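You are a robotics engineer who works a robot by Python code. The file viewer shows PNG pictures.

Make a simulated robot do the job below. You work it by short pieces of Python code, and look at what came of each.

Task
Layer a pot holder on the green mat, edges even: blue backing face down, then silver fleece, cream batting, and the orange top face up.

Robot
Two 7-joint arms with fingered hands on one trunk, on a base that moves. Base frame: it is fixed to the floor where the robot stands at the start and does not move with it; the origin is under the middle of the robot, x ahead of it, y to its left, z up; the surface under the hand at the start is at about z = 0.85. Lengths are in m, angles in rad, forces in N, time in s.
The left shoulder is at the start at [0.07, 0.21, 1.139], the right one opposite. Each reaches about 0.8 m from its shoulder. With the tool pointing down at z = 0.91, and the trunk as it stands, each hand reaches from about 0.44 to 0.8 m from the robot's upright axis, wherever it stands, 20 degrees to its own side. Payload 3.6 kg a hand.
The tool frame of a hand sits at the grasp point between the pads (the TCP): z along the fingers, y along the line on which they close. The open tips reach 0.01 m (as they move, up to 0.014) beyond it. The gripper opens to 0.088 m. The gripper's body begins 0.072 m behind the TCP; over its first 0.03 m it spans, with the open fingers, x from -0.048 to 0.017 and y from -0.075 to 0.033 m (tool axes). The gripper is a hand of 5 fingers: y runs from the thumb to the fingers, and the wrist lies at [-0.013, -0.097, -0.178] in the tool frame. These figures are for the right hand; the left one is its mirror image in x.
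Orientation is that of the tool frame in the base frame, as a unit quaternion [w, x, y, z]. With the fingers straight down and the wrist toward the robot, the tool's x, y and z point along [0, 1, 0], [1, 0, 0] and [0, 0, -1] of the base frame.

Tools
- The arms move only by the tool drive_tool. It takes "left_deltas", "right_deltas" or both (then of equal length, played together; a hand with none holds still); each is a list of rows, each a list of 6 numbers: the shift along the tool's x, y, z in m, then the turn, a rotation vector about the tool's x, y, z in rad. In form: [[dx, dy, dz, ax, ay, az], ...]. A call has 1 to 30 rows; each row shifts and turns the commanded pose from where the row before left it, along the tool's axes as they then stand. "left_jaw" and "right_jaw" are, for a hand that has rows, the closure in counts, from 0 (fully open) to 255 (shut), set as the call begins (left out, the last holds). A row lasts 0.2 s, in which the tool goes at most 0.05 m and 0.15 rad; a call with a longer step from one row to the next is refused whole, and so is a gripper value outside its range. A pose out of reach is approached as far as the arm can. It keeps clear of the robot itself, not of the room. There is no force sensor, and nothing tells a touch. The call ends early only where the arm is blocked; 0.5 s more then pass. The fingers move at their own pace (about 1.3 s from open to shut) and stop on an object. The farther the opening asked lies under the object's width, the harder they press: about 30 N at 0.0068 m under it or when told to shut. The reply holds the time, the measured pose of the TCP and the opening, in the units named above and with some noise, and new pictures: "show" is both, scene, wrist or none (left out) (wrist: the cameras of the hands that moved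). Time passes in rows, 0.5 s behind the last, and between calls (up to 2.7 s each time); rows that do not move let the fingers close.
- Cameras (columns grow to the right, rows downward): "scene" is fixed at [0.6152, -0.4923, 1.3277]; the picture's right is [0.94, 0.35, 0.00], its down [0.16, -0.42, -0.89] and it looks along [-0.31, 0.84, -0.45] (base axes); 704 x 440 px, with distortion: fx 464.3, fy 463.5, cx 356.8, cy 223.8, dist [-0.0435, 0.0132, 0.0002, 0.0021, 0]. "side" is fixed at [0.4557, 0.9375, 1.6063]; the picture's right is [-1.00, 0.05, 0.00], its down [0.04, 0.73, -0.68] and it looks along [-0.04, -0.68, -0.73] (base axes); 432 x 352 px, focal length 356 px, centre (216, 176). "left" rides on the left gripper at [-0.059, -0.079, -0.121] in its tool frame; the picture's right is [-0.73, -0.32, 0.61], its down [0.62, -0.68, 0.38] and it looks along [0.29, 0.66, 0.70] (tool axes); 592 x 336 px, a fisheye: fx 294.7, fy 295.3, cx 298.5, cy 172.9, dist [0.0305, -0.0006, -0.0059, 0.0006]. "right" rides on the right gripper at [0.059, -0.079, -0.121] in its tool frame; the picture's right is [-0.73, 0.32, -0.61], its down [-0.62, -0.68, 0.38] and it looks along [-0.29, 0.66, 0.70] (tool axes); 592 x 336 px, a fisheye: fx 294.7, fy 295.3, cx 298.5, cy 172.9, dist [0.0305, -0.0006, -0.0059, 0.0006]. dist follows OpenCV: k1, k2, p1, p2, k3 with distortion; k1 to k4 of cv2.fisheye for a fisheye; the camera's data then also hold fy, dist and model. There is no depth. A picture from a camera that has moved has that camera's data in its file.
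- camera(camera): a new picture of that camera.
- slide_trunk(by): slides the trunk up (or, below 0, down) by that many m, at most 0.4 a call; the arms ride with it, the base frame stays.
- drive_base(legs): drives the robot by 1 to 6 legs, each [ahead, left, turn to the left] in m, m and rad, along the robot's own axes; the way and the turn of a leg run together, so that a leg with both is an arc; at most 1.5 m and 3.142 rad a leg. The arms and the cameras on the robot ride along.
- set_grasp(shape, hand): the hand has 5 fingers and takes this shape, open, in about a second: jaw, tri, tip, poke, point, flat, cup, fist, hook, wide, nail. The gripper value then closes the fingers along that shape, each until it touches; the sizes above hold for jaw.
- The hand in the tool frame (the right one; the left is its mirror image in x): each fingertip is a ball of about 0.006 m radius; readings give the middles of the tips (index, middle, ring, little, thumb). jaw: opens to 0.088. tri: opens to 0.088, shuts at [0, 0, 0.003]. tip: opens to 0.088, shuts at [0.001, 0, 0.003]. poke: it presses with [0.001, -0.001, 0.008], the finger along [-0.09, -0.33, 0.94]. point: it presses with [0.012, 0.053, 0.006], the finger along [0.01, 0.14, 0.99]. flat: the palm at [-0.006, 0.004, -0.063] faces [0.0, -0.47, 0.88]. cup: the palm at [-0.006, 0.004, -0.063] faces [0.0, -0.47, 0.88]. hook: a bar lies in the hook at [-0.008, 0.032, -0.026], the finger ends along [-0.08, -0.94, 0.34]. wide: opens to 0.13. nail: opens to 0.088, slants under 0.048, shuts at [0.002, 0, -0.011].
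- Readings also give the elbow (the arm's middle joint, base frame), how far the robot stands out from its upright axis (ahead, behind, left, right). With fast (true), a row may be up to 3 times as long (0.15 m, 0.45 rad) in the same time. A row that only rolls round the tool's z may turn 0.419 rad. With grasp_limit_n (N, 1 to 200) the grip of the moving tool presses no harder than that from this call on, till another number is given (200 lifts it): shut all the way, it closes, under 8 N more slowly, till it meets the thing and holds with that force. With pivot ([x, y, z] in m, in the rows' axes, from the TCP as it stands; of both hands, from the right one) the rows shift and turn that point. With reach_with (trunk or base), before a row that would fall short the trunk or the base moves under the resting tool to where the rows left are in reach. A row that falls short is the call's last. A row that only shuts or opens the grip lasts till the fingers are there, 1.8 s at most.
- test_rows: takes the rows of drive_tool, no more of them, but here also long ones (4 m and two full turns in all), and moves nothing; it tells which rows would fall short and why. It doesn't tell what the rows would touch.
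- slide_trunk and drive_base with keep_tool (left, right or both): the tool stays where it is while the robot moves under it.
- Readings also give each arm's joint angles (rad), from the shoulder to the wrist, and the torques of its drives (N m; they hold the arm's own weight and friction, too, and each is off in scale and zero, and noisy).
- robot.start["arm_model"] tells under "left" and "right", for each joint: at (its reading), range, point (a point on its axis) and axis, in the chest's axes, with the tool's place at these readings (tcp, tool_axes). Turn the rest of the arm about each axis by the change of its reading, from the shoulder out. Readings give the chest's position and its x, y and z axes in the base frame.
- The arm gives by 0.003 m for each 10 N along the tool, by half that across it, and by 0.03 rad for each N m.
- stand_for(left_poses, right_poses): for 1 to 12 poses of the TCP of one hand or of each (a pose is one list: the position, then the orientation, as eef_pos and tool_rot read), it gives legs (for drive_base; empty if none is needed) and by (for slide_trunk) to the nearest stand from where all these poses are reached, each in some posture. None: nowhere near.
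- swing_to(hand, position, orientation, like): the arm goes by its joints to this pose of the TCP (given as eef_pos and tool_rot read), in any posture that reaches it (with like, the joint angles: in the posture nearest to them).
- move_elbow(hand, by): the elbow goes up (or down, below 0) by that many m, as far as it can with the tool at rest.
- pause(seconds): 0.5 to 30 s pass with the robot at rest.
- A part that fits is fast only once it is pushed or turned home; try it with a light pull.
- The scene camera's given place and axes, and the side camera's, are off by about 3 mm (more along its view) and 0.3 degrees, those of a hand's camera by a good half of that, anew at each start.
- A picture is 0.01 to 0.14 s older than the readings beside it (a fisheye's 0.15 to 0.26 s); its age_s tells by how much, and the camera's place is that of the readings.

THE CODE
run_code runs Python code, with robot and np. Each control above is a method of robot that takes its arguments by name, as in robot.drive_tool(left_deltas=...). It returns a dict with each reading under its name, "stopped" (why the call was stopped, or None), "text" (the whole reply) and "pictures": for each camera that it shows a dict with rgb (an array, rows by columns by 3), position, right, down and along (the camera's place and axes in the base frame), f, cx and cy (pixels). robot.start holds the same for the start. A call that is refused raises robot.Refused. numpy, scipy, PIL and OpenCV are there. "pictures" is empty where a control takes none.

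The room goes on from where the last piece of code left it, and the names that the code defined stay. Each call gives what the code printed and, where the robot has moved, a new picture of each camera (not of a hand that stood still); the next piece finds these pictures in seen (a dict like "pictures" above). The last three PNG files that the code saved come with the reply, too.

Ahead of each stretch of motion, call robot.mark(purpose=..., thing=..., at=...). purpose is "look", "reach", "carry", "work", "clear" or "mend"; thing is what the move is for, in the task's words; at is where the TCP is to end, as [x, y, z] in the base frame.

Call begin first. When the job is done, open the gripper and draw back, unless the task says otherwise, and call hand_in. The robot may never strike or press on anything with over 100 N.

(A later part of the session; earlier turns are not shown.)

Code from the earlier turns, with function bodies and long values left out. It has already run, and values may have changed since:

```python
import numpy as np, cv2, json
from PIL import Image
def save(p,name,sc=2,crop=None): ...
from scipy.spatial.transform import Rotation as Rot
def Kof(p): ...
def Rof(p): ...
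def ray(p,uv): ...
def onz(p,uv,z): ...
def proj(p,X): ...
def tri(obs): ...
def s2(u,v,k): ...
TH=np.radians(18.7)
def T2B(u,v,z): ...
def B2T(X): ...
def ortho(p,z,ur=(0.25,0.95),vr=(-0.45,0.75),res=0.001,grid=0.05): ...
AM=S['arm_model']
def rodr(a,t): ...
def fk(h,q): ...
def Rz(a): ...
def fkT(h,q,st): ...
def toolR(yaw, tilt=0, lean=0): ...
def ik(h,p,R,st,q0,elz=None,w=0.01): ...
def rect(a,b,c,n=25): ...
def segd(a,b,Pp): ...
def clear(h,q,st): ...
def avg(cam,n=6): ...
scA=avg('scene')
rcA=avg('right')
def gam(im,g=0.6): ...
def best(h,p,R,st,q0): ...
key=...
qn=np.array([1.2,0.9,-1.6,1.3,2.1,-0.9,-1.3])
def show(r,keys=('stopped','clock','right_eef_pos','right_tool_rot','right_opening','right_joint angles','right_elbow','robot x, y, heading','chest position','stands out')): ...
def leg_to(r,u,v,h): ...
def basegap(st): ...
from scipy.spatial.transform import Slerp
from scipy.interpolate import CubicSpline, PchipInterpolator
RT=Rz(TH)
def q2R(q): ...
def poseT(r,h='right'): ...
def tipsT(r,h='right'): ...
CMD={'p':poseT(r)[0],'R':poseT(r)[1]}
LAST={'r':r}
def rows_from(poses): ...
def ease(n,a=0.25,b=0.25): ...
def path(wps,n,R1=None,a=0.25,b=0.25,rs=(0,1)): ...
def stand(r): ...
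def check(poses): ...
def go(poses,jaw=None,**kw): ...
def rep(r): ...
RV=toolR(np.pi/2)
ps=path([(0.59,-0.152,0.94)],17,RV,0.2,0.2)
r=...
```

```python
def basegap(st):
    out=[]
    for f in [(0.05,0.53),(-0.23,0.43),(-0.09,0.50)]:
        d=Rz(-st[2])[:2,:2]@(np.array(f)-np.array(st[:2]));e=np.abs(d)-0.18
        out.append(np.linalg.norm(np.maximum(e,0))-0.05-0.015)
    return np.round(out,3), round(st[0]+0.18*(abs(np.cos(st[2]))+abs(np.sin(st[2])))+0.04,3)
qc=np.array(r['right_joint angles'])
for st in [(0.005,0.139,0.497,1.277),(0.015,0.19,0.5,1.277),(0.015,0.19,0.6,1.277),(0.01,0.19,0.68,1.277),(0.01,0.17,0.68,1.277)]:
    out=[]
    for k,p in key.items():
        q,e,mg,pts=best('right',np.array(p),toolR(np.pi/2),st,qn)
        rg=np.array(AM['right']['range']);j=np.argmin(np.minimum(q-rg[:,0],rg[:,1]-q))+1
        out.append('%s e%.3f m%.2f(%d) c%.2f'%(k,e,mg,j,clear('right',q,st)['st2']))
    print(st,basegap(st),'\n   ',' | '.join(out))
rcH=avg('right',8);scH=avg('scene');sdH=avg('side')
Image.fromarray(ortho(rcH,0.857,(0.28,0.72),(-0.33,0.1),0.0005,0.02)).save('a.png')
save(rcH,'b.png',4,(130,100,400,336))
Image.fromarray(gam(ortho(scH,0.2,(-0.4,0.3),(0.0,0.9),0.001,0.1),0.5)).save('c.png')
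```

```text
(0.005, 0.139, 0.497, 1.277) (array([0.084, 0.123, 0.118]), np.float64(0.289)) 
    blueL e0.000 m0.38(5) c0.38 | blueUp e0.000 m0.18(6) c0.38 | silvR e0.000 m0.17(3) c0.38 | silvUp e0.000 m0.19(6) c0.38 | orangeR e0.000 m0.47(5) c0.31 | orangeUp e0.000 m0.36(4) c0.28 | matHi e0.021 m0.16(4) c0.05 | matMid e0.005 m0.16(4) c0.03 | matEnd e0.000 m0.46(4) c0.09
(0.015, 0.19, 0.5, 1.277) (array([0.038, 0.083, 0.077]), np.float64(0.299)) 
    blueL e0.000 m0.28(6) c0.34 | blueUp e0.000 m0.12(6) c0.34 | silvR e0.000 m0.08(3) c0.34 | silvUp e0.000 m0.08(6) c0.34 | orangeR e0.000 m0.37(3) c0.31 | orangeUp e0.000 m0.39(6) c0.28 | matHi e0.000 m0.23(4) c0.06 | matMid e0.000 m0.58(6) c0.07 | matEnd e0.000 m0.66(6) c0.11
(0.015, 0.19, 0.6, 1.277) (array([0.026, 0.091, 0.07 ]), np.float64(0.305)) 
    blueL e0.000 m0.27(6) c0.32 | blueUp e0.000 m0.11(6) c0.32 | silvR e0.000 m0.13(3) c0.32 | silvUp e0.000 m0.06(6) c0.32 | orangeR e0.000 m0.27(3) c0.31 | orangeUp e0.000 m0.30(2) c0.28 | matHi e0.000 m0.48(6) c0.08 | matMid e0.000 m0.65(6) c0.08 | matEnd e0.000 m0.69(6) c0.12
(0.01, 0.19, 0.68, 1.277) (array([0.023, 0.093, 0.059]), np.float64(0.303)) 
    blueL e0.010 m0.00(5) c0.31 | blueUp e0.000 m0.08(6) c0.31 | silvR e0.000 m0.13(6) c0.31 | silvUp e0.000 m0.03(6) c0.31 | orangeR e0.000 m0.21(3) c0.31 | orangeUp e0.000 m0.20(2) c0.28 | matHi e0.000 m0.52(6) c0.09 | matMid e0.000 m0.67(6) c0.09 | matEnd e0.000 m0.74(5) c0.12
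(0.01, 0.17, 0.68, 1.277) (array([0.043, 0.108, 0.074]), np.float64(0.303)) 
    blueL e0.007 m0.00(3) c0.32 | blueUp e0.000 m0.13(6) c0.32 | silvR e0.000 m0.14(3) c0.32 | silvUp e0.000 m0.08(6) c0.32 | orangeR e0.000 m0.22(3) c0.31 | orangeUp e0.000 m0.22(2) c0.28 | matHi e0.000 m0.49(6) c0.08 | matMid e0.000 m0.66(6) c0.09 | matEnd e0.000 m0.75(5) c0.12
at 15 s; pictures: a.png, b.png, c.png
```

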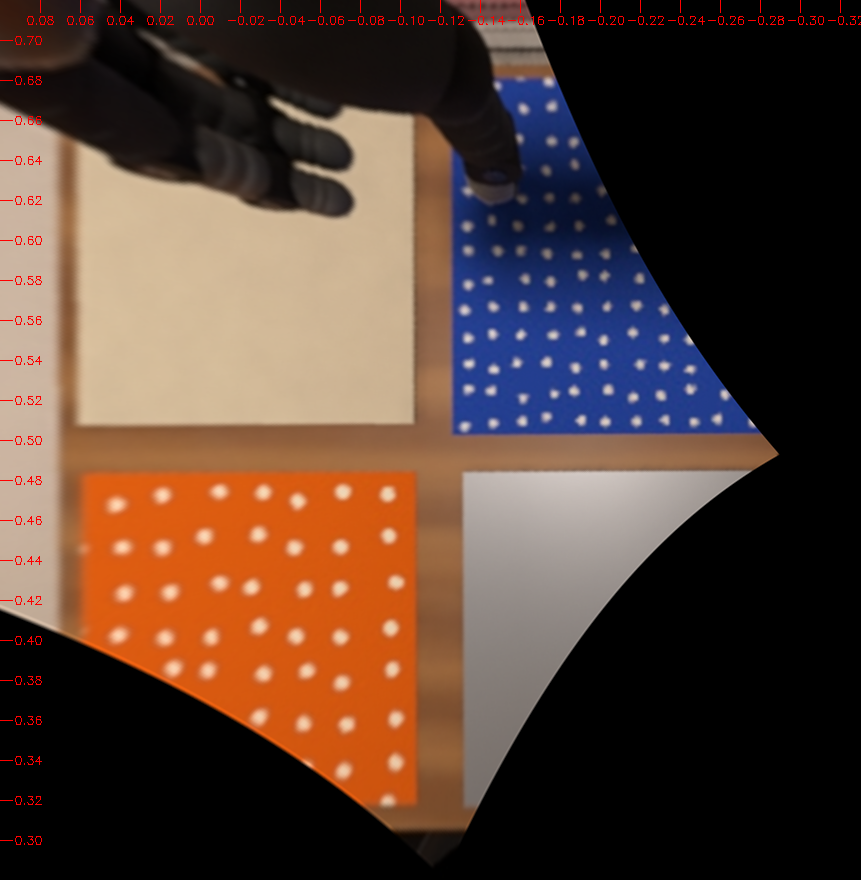

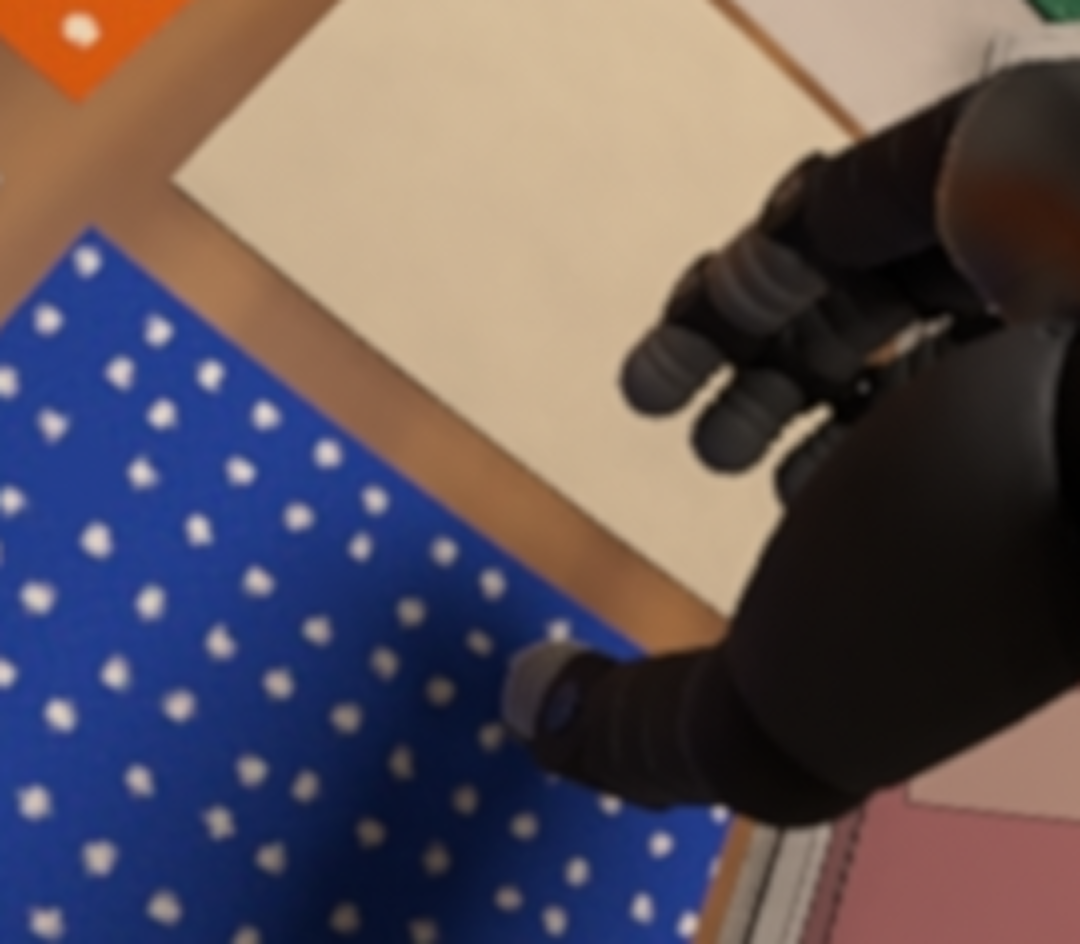

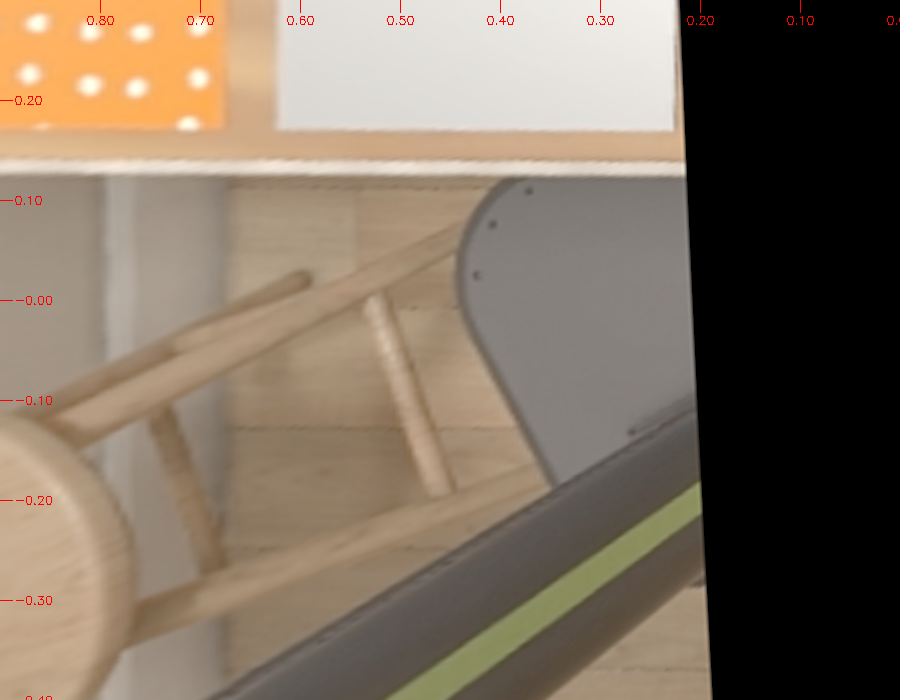

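```python
lg=leg_to(r,0.013,0.175,0.6);print(lg)
r=robot.drive_base(legs=[lg],keep_tool='right');LAST['r']=r;rep(r);print(np.round(stand(r),3),basegap(stand(r)))
rs=[robot.camera(camera='right') for i in range(4)]
print([poseT(x)[0].round(4) for x in rs if 'right_eef_pos' in x]); print(rs[0].keys())
```

```text
[0.025468812055977997, 0.026359500169544765, 0.10337657012293966]
t 17.2 stopped None pT [ 0.5869 -0.1558  0.9401] err [-0.0031 -0.0038  0.0001] rot err [-0.008 -0.003 -0.001] open 0.0361
   q [ 1.229  1.682 -1.894  1.161  2.648 -1.136 -1.977] tq [3.66, 4.75, 5.29, -1.34, 0.29, -0.12, 0.1] elbow [ 0.351 -0.219  1.27 ] chest z 1.2753 {'gift': 0.108, 'st2': 0.334}
[0.007 0.175 0.594 1.275] (array([0.04 , 0.099, 0.078]), np.float64(0.296))
[]
dict_keys(['stopped', 'text', 'taken', 'pictures'])
at 17 s; pictures: scene, left, side
```

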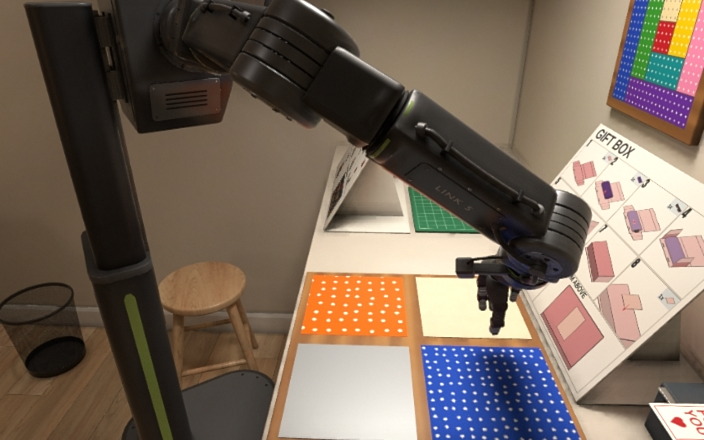

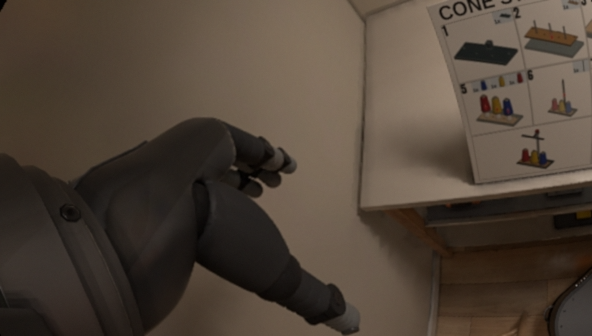

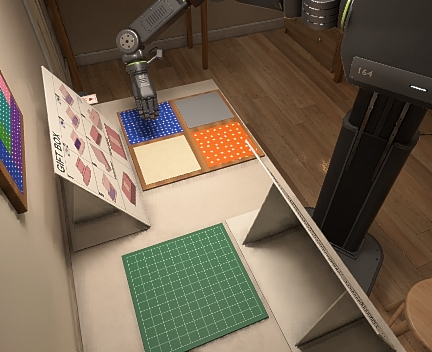

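```python
CMD['p'],CMD['R']=poseT(r)
rcH2=avg('right',8)
robot.mark(purpose='reach',thing='blue backing',at=T2B(0.592,-0.1535,0.865).round(3).tolist())
r=go(path([(0.592,-0.1535,0.874)],5,RV));print(tipsT(r).round(4))
rcL=avg('right',8)
def dots(p,z,ur,vr,res=0.00025):
    im=ortho(p,z,ur,vr,res,0).astype(float)
    m=((im[...,0]>70)&(im[...,0]>0.6*im[...,2])&(im[...,2]>0.62*im[...,0])).astype(np.uint8)
    n,lab,st,c=cv2.connectedComponentsWithStats(m)
    out=[(ur[1]-c[i][1]*res,vr[1]-c[i][0]*res) for i in range(1,n) if 120<st[i,4]<900]
    return np.array(out)
ur=(0.505,0.60);vr=(-0.24,-0.128)
for z in (0.854,0.856,0.857,0.858,0.859,0.860,0.862):
    A=dots(rcH2,z,ur,vr);o=[]
    for nm,p in(('low',rcL),('start',rcA),('scene',scA)):
        B=dots(p,z,ur,vr)
        D=np.linalg.norm(A[:,None]-B[None],axis=2);j=D.argmin(1);ok=D.min(1)<0.006
        d=B[j[ok]]-A[ok];o.append((nm,int(ok.sum()),(d.mean(0)*1000).round(2).tolist(),(d.std(0)*1000).round(2).tolist()))
    print(z,o)
save(rcL,'b.png',4,(130,100,400,336))
```

```text
t 18.9 stopped None pT [ 0.5906 -0.1538  0.8738] err [-0.0014 -0.0003 -0.0002] rot err [-0.002 -0.    -0.007] open 0.0361
   q [ 0.74   1.496 -1.641  0.962  2.882 -1.089 -2.173] tq [4.53, 10.22, 3.83, -1.8, 0.29, -0.17, 0.11] elbow [ 0.381 -0.189  1.235] chest z 1.2752 {'gift': 0.073, 'st2': 0.331}
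    ["right joints allow a turn about the tool's z of: [0.0, -0.349]"]
[[ 0.5854 -0.1293  0.8707]
 [ 0.5991 -0.1296  0.8706]
 [ 0.6132 -0.129   0.8737]
 [ 0.6251 -0.1279  0.8841]
 [ 0.5915 -0.1782  0.8714]]
0.854 [('low', 48, [0.29, -0.67], [0.39, 0.49]), ('start', 54, [-2.29, -0.38], [0.44, 0.41]), ('scene', 53, [-0.42, 3.2], [0.43, 0.67])]
0.856 [('low', 47, [0.29, -0.91], [0.28, 0.35]), ('start', 54, [-2.35, 0.48], [0.36, 0.28]), ('scene', 54, [-0.72, 1.75], [0.33, 0.43])]
0.857 [('low', 47, [0.29, -1.03], [0.22, 0.28]), ('start', 54, [-2.38, 0.92], [0.32, 0.21]), ('scene', 54, [-0.87, 1.02], [0.28, 0.35])]
0.858 [('low', 47, [0.28, -1.14], [0.17, 0.2]), ('start', 53, [-2.43, 1.37], [0.24, 0.14]), ('scene', 54, [-1.03, 0.28], [0.27, 0.34])]
0.859 [('low', 47, [0.27, -1.26], [0.11, 0.13]), ('start', 53, [-2.47, 1.8], [0.23, 0.09]), ('scene', 54, [-1.18, -0.45], [0.26, 0.36])]
0.86 [('low', 47, [0.27, -1.37], [0.07, 0.06]), ('start', 53, [-2.5, 2.25], [0.24, 0.11]), ('scene', 52, [-1.36, -1.24], [0.26, 0.35])]
0.862 [('low', 47, [0.25, -1.6], [0.09, 0.1]), ('start', 54, [-2.58, 2.99], [0.34, 0.97]), ('scene', 52, [-1.66, -2.75], [0.35, 0.43])]
at 19 s; pictures: scene, right, side, b.png
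```

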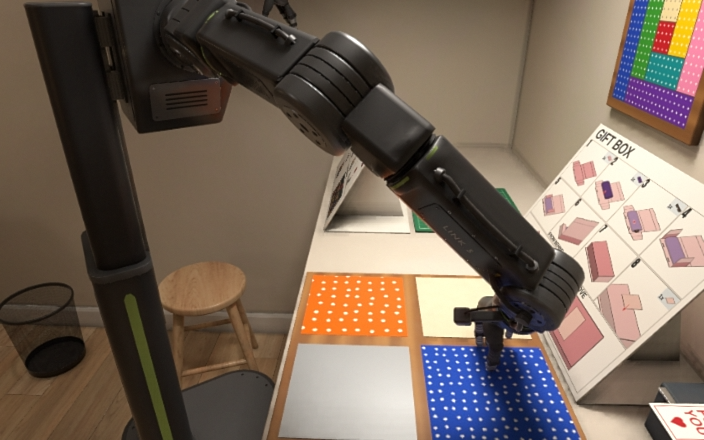

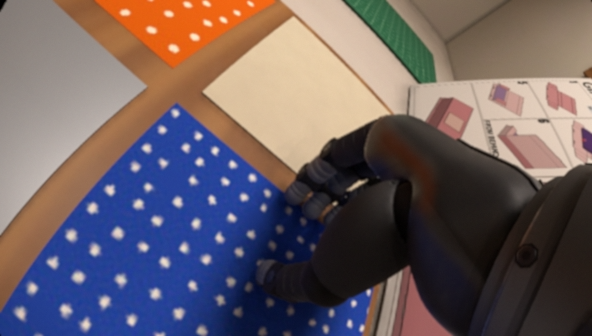

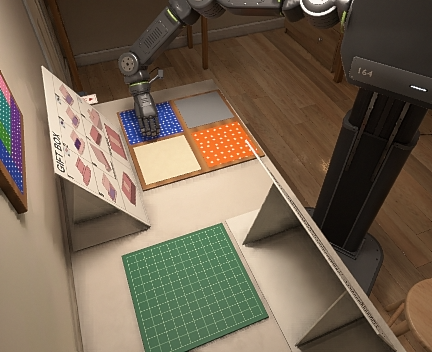

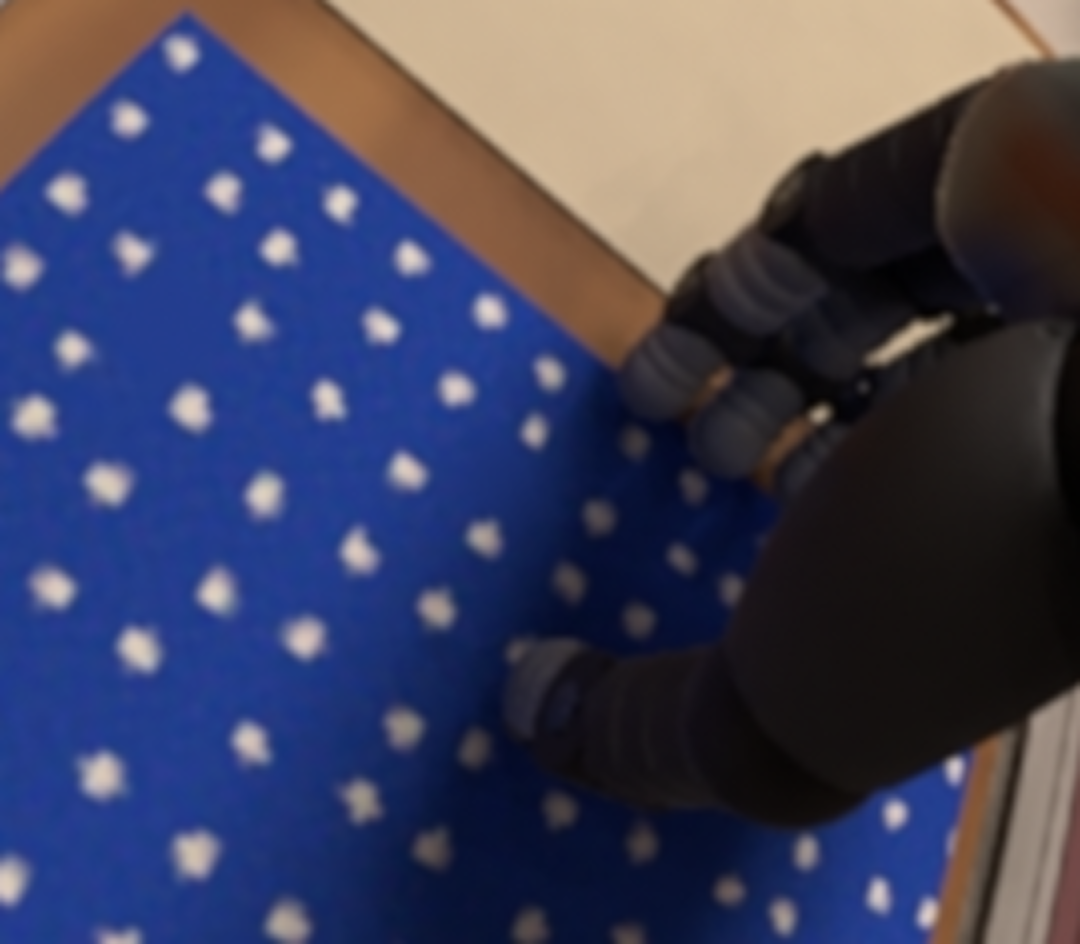

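```python
RG=toolR(np.pi/2,0.015)
ps=path([(0.592,-0.1535,0.8665)],2,RG,0,0);check(ps)
r=go(ps);print(tipsT(r).round(4),r['right_fingertips'])
rc1=avg('right',4);save(rc1,'b.png',4,(130,100,400,336))
```

```text
max step 0.0038 0.008
every row is in reach
right fingertips at the last pose, as now bent (base frame): [[0.596, 0.066, 0.864], [0.609, 0.07, 0.864], [0.622, 0.076, 0.867], [0.633, 0.08, 0.877], [0.616, 0.021, 0.864]]
t 19.9 stopped None pT [ 0.5909 -0.1535  0.868 ] err [-0.0011 -0.      0.0015] rot err [ 0.001  0.002 -0.003] open 0.0364
   q [ 0.576  1.468 -1.466  0.916  2.878 -1.114 -2.182] tq [3.76, 10.38, 2.78, -1.63, 0.11, -0.03, 0.09] elbow [ 0.38  -0.183  1.226] chest z 1.2758 {'gift': 0.07, 'st2': 0.331}
    ["right joints allow a turn about the tool's z of: [0.0, -0.349]"]
[[ 0.5858 -0.129   0.8653]
 [ 0.5995 -0.1294  0.865 ]
 [ 0.6136 -0.1289  0.8681]
 [ 0.6255 -0.128   0.8785]
 [ 0.5916 -0.1779  0.8652]] [[0.005, 0.0245, 0.0031], [-0.0087, 0.0241, 0.0033], [-0.0228, 0.0246, 0.0002], [-0.0347, 0.0256, -0.0102], [-0.0007, -0.0244, 0.0024]]
at 20 s; pictures: scene, right, side, b.png
```

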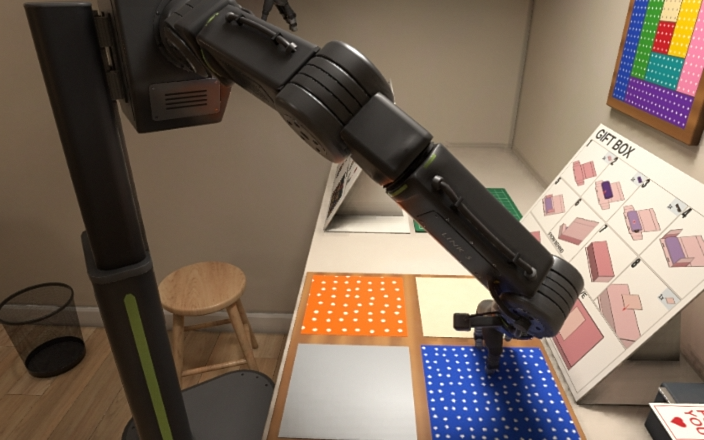

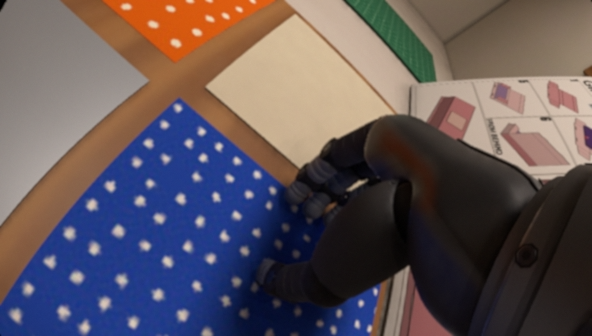

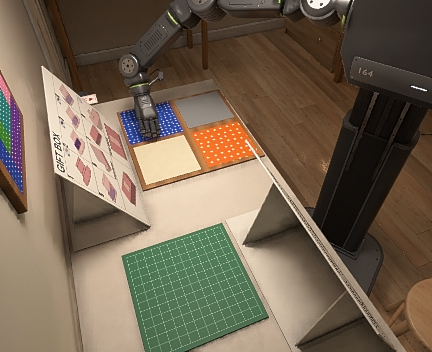

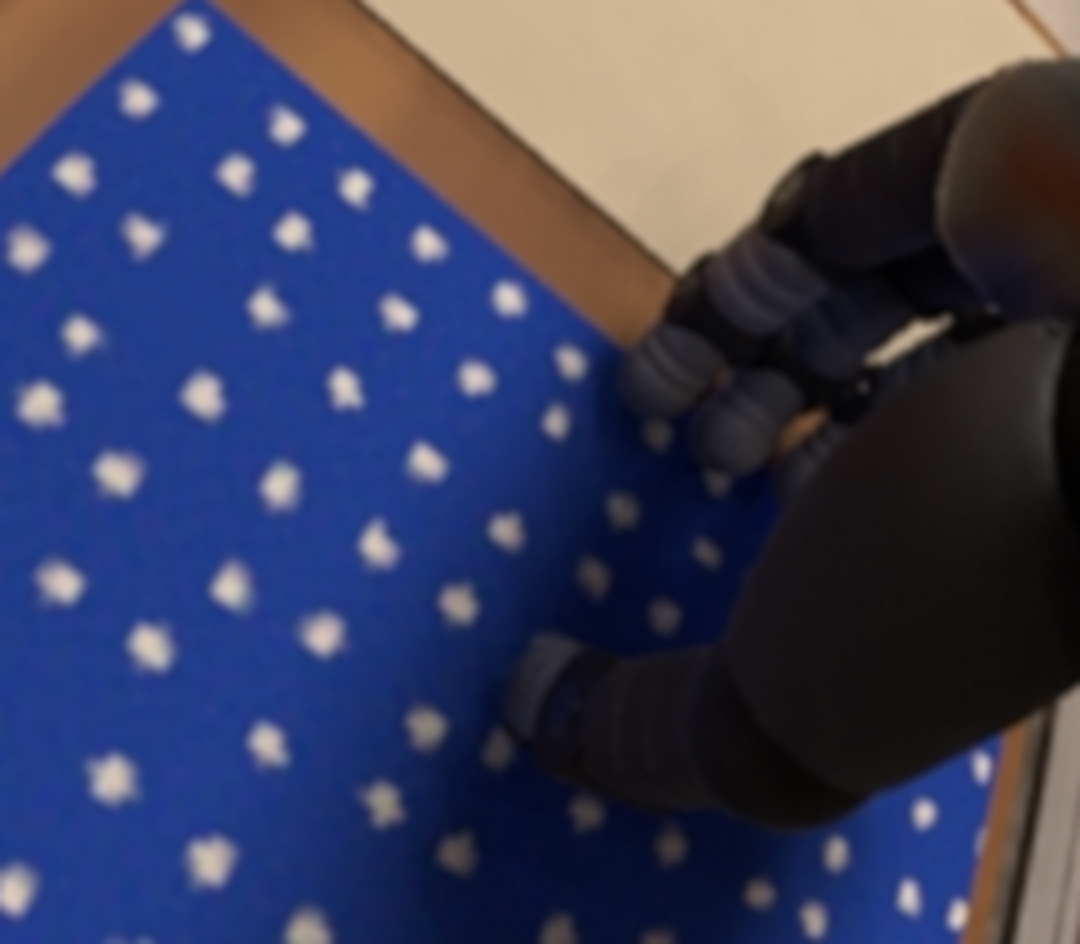

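```python
robot.mark(purpose='reach',thing='blue backing',at=T2B(0.592,-0.1535,0.868).round(3).tolist())
hold=lambda n:[(CMD['p'].copy(),CMD['R'].copy())]*n
r=go(hold(1),jaw=205);print(tipsT(r).round(4),r['right_fingertips'])
rc1=avg('right',4);save(rc1,'b.png',4,(130,100,400,336))
save(avg('scene',3),'c.png',4,(400,280,620,440))
```

```text
t 20.8 stopped None pT [ 0.5909 -0.154   0.8682] err [-0.0011 -0.0005  0.0017] rot err [ 0.002  0.004 -0.003] open 0.0222
   q [ 0.574  1.468 -1.463  0.918  2.875 -1.112 -2.18 ] tq [4.21, 9.88, 2.65, -1.39, 0.26, -0.11, 0.06] elbow [ 0.38  -0.183  1.226] chest z 1.2758 {'gift': 0.07, 'st2': 0.331}
    ["right joints allow a turn about the tool's z of: [0.0, -0.349]"]
[[ 0.5862 -0.1386  0.8653]
 [ 0.6001 -0.1393  0.8657]
 [ 0.6147 -0.1391  0.8688]
 [ 0.6272 -0.1368  0.879 ]
 [ 0.591  -0.1741  0.8661]] [[0.0047, 0.0154, 0.0031], [-0.0092, 0.0146, 0.0027], [-0.0238, 0.0148, -0.0005], [-0.0363, 0.0172, -0.0107], [0.0, -0.0201, 0.0018]]
at 22 s; pictures: scene, right, side, b.png, c.png
```

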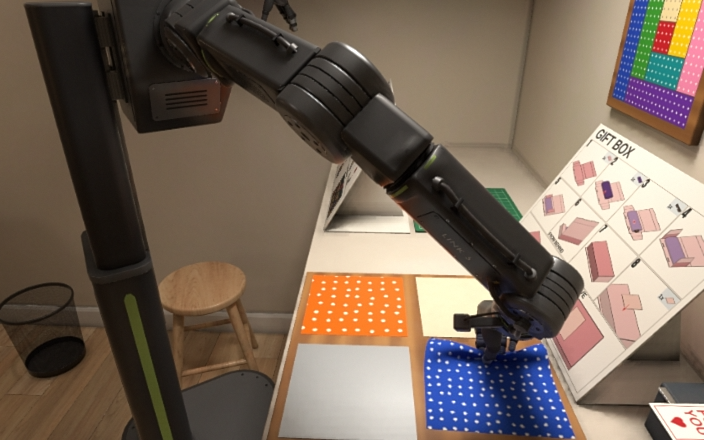

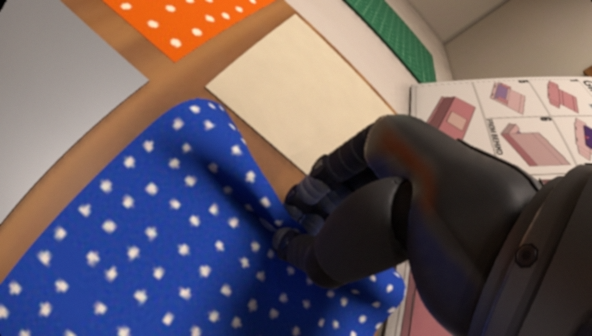

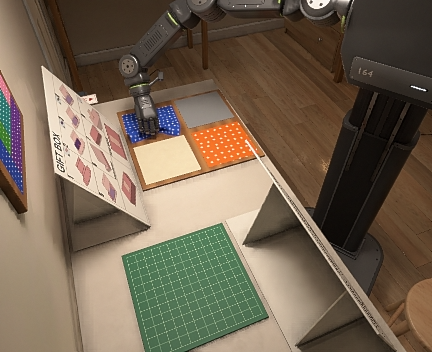

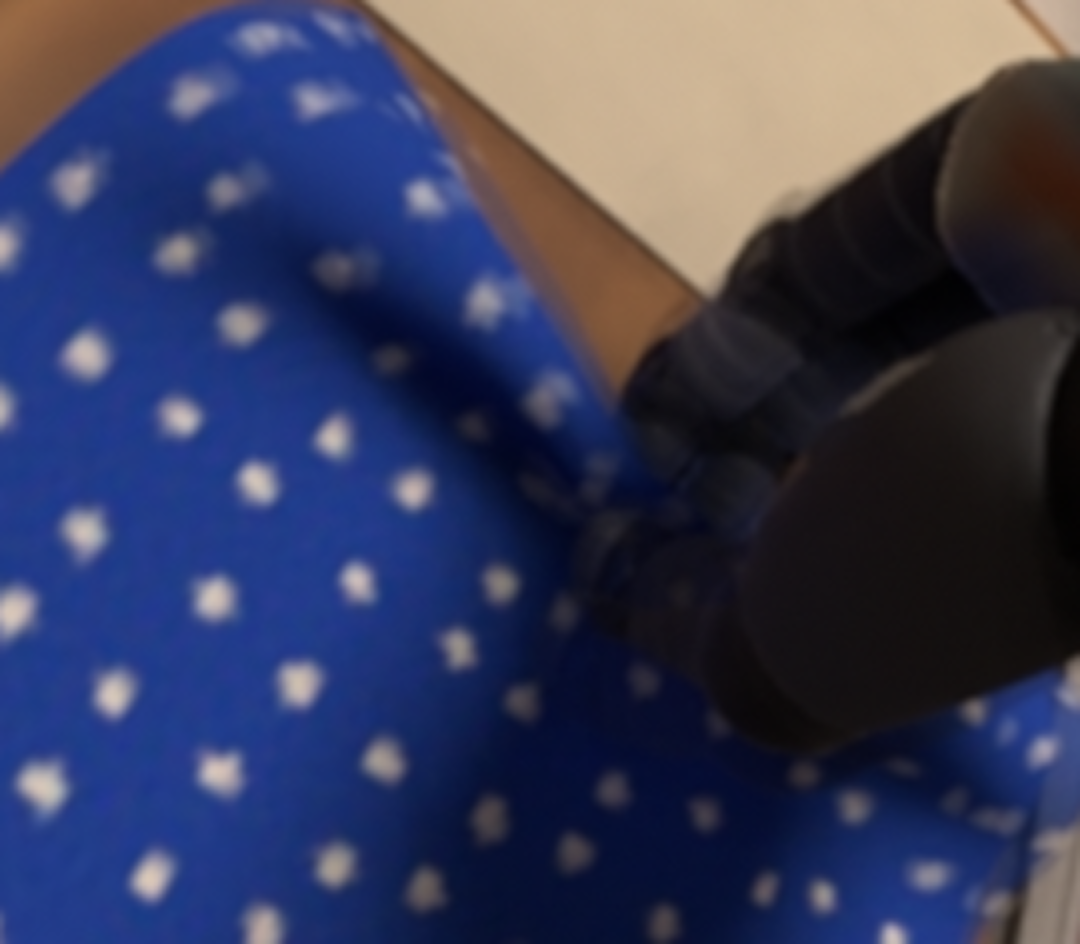

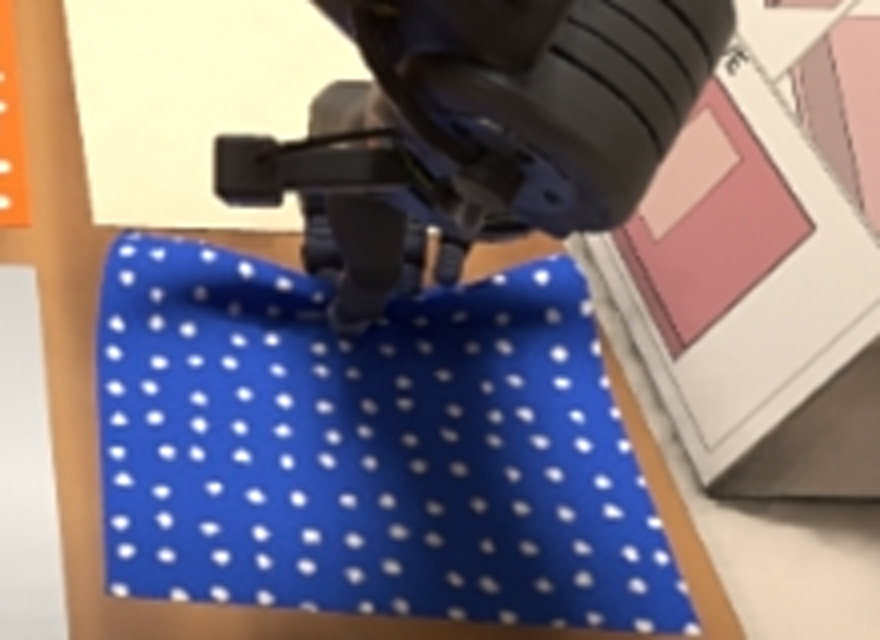

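```python
rc1=avg('right',6);save(gam(rc1['rgb'],0.55),'b.png',6,(190,130,390,330))
s1=avg('scene',4);save(gam(s1['rgb'],0.7),'c.png',7,(415,300,575,400))
s2_=avg('side',4);save(s2_,'a.png',10,(105,85,200,160))
```

```text
at 22 s; pictures: b.png, c.png, a.png
```

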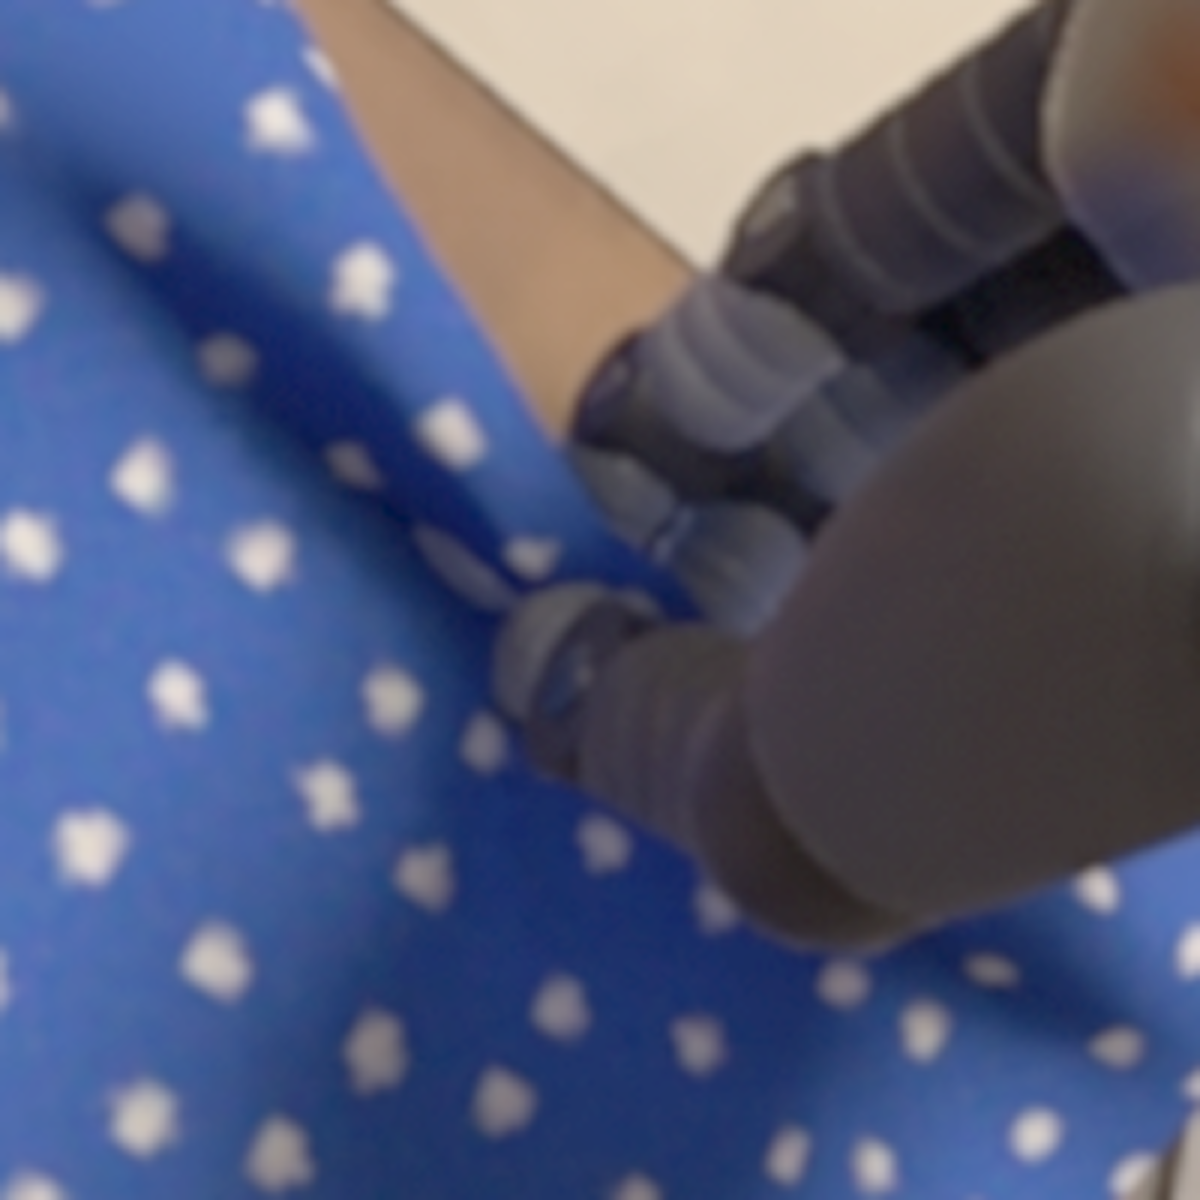

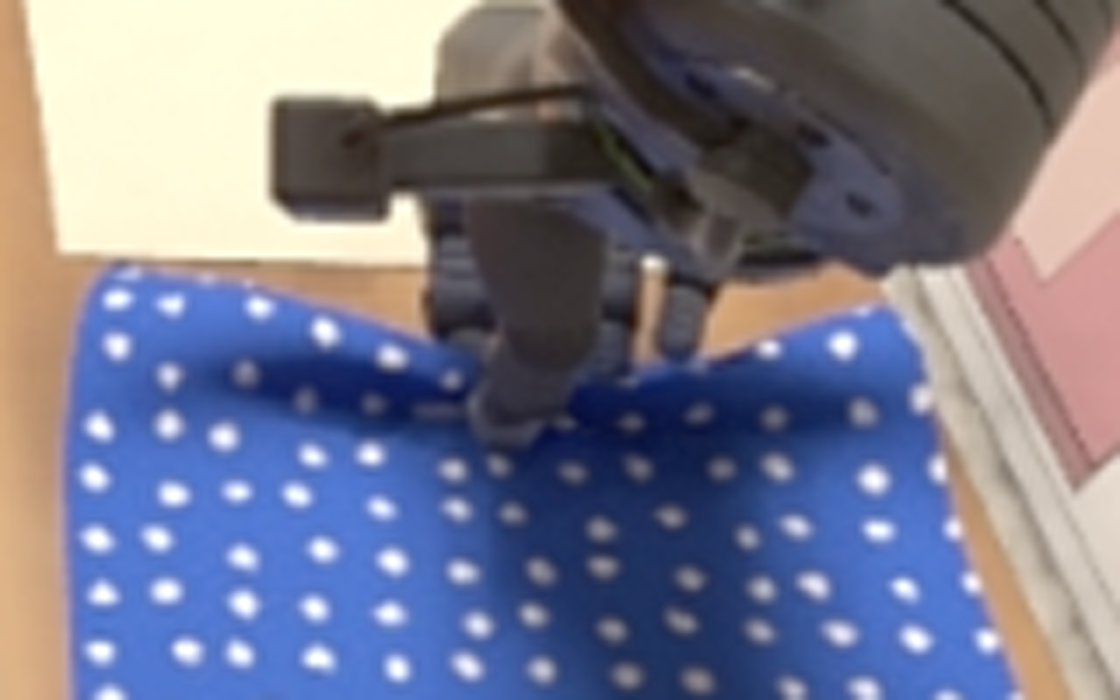

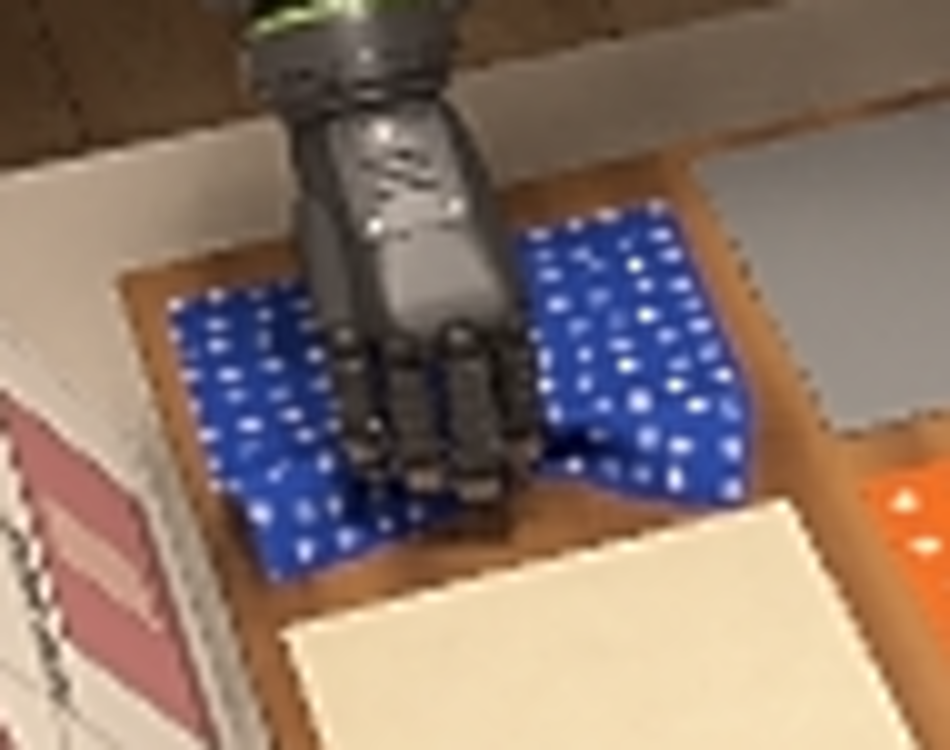

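```python
r=go(hold(3),jaw=255);print(r['right_fingertips'])
rc1=avg('right',3);save(gam(rc1['rgb'],0.55),'b.png',5,(190,130,390,330))
robot.mark(purpose='carry',thing='blue backing',at=T2B(0.592,-0.1535,1.06).round(3).tolist())
ps=path([(0.592,-0.1535,0.92)],5,RV,0.4,0.2);t=check(ps)
r=go(ps);print(r['right_fingertips'])
s1=avg('scene',3);save(gam(s1['rgb'],0.7),'c.png',5,(400,260,620,440))
s2_=avg('side',3);save(s2_,'a.png',8,(95,65,205,160))
```

```text
t 23.3 stopped None pT [ 0.5907 -0.1534  0.8675] err [-0.0013  0.0001  0.001 ] rot err [-0.004  0.003 -0.003] open 0.0006
   q [ 0.574  1.466 -1.466  0.915  2.88  -1.115 -2.185] tq [4.29, 10.49, 2.62, -1.94, 0.11, -0.1, 0.09] elbow [ 0.383 -0.19   1.225] chest z 1.2758 {'gift': 0.07, 'st2': 0.331}
    ["right joints allow a turn about the tool's z of: [0.0, -0.349]"]
[[0.006, 0.0024, 0.0025], [-0.0046, 0.0028, 0.0033], [-0.0238, -0.0008, 0.0009], [-0.0345, 0.0001, -0.01], [0.0007, -0.0045, 0.0003]]
max step 0.0153 0.004
every row is in reach
right fingertips at the last pose, as now bent (base frame): [[0.603, 0.046, 0.917], [0.615, 0.051, 0.917], [0.63, 0.051, 0.919], [0.641, 0.056, 0.93], [0.609, 0.042, 0.92]]
t 25.3 stopped None pT [ 0.5912 -0.1545  0.9198] err [-0.0008 -0.001  -0.0002] rot err [-0.002  0.002 -0.003] open 0.0
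   q [ 0.618  1.616 -1.408  1.093  2.78  -1.108 -2.066] tq [4.97, 12.12, 4.59, -1.99, 0.41, -0.22, 0.09] elbow [ 0.366 -0.204  1.266] chest z 1.2761 {'gift': 0.095, 'st2': 0.335}
    ["right joints allow a turn about the tool's z of: [1.396, -0.349]"]
[[0.0051, 0.0031, 0.0043], [-0.0077, 0.0033, 0.0025], [-0.0238, -0.0008, 0.0009], [-0.0345, 0.0001, -0.01], [-0.0005, -0.0043, 0.0]]
at 25 s; pictures: scene, right, side, b.png, c.png, a.png
```

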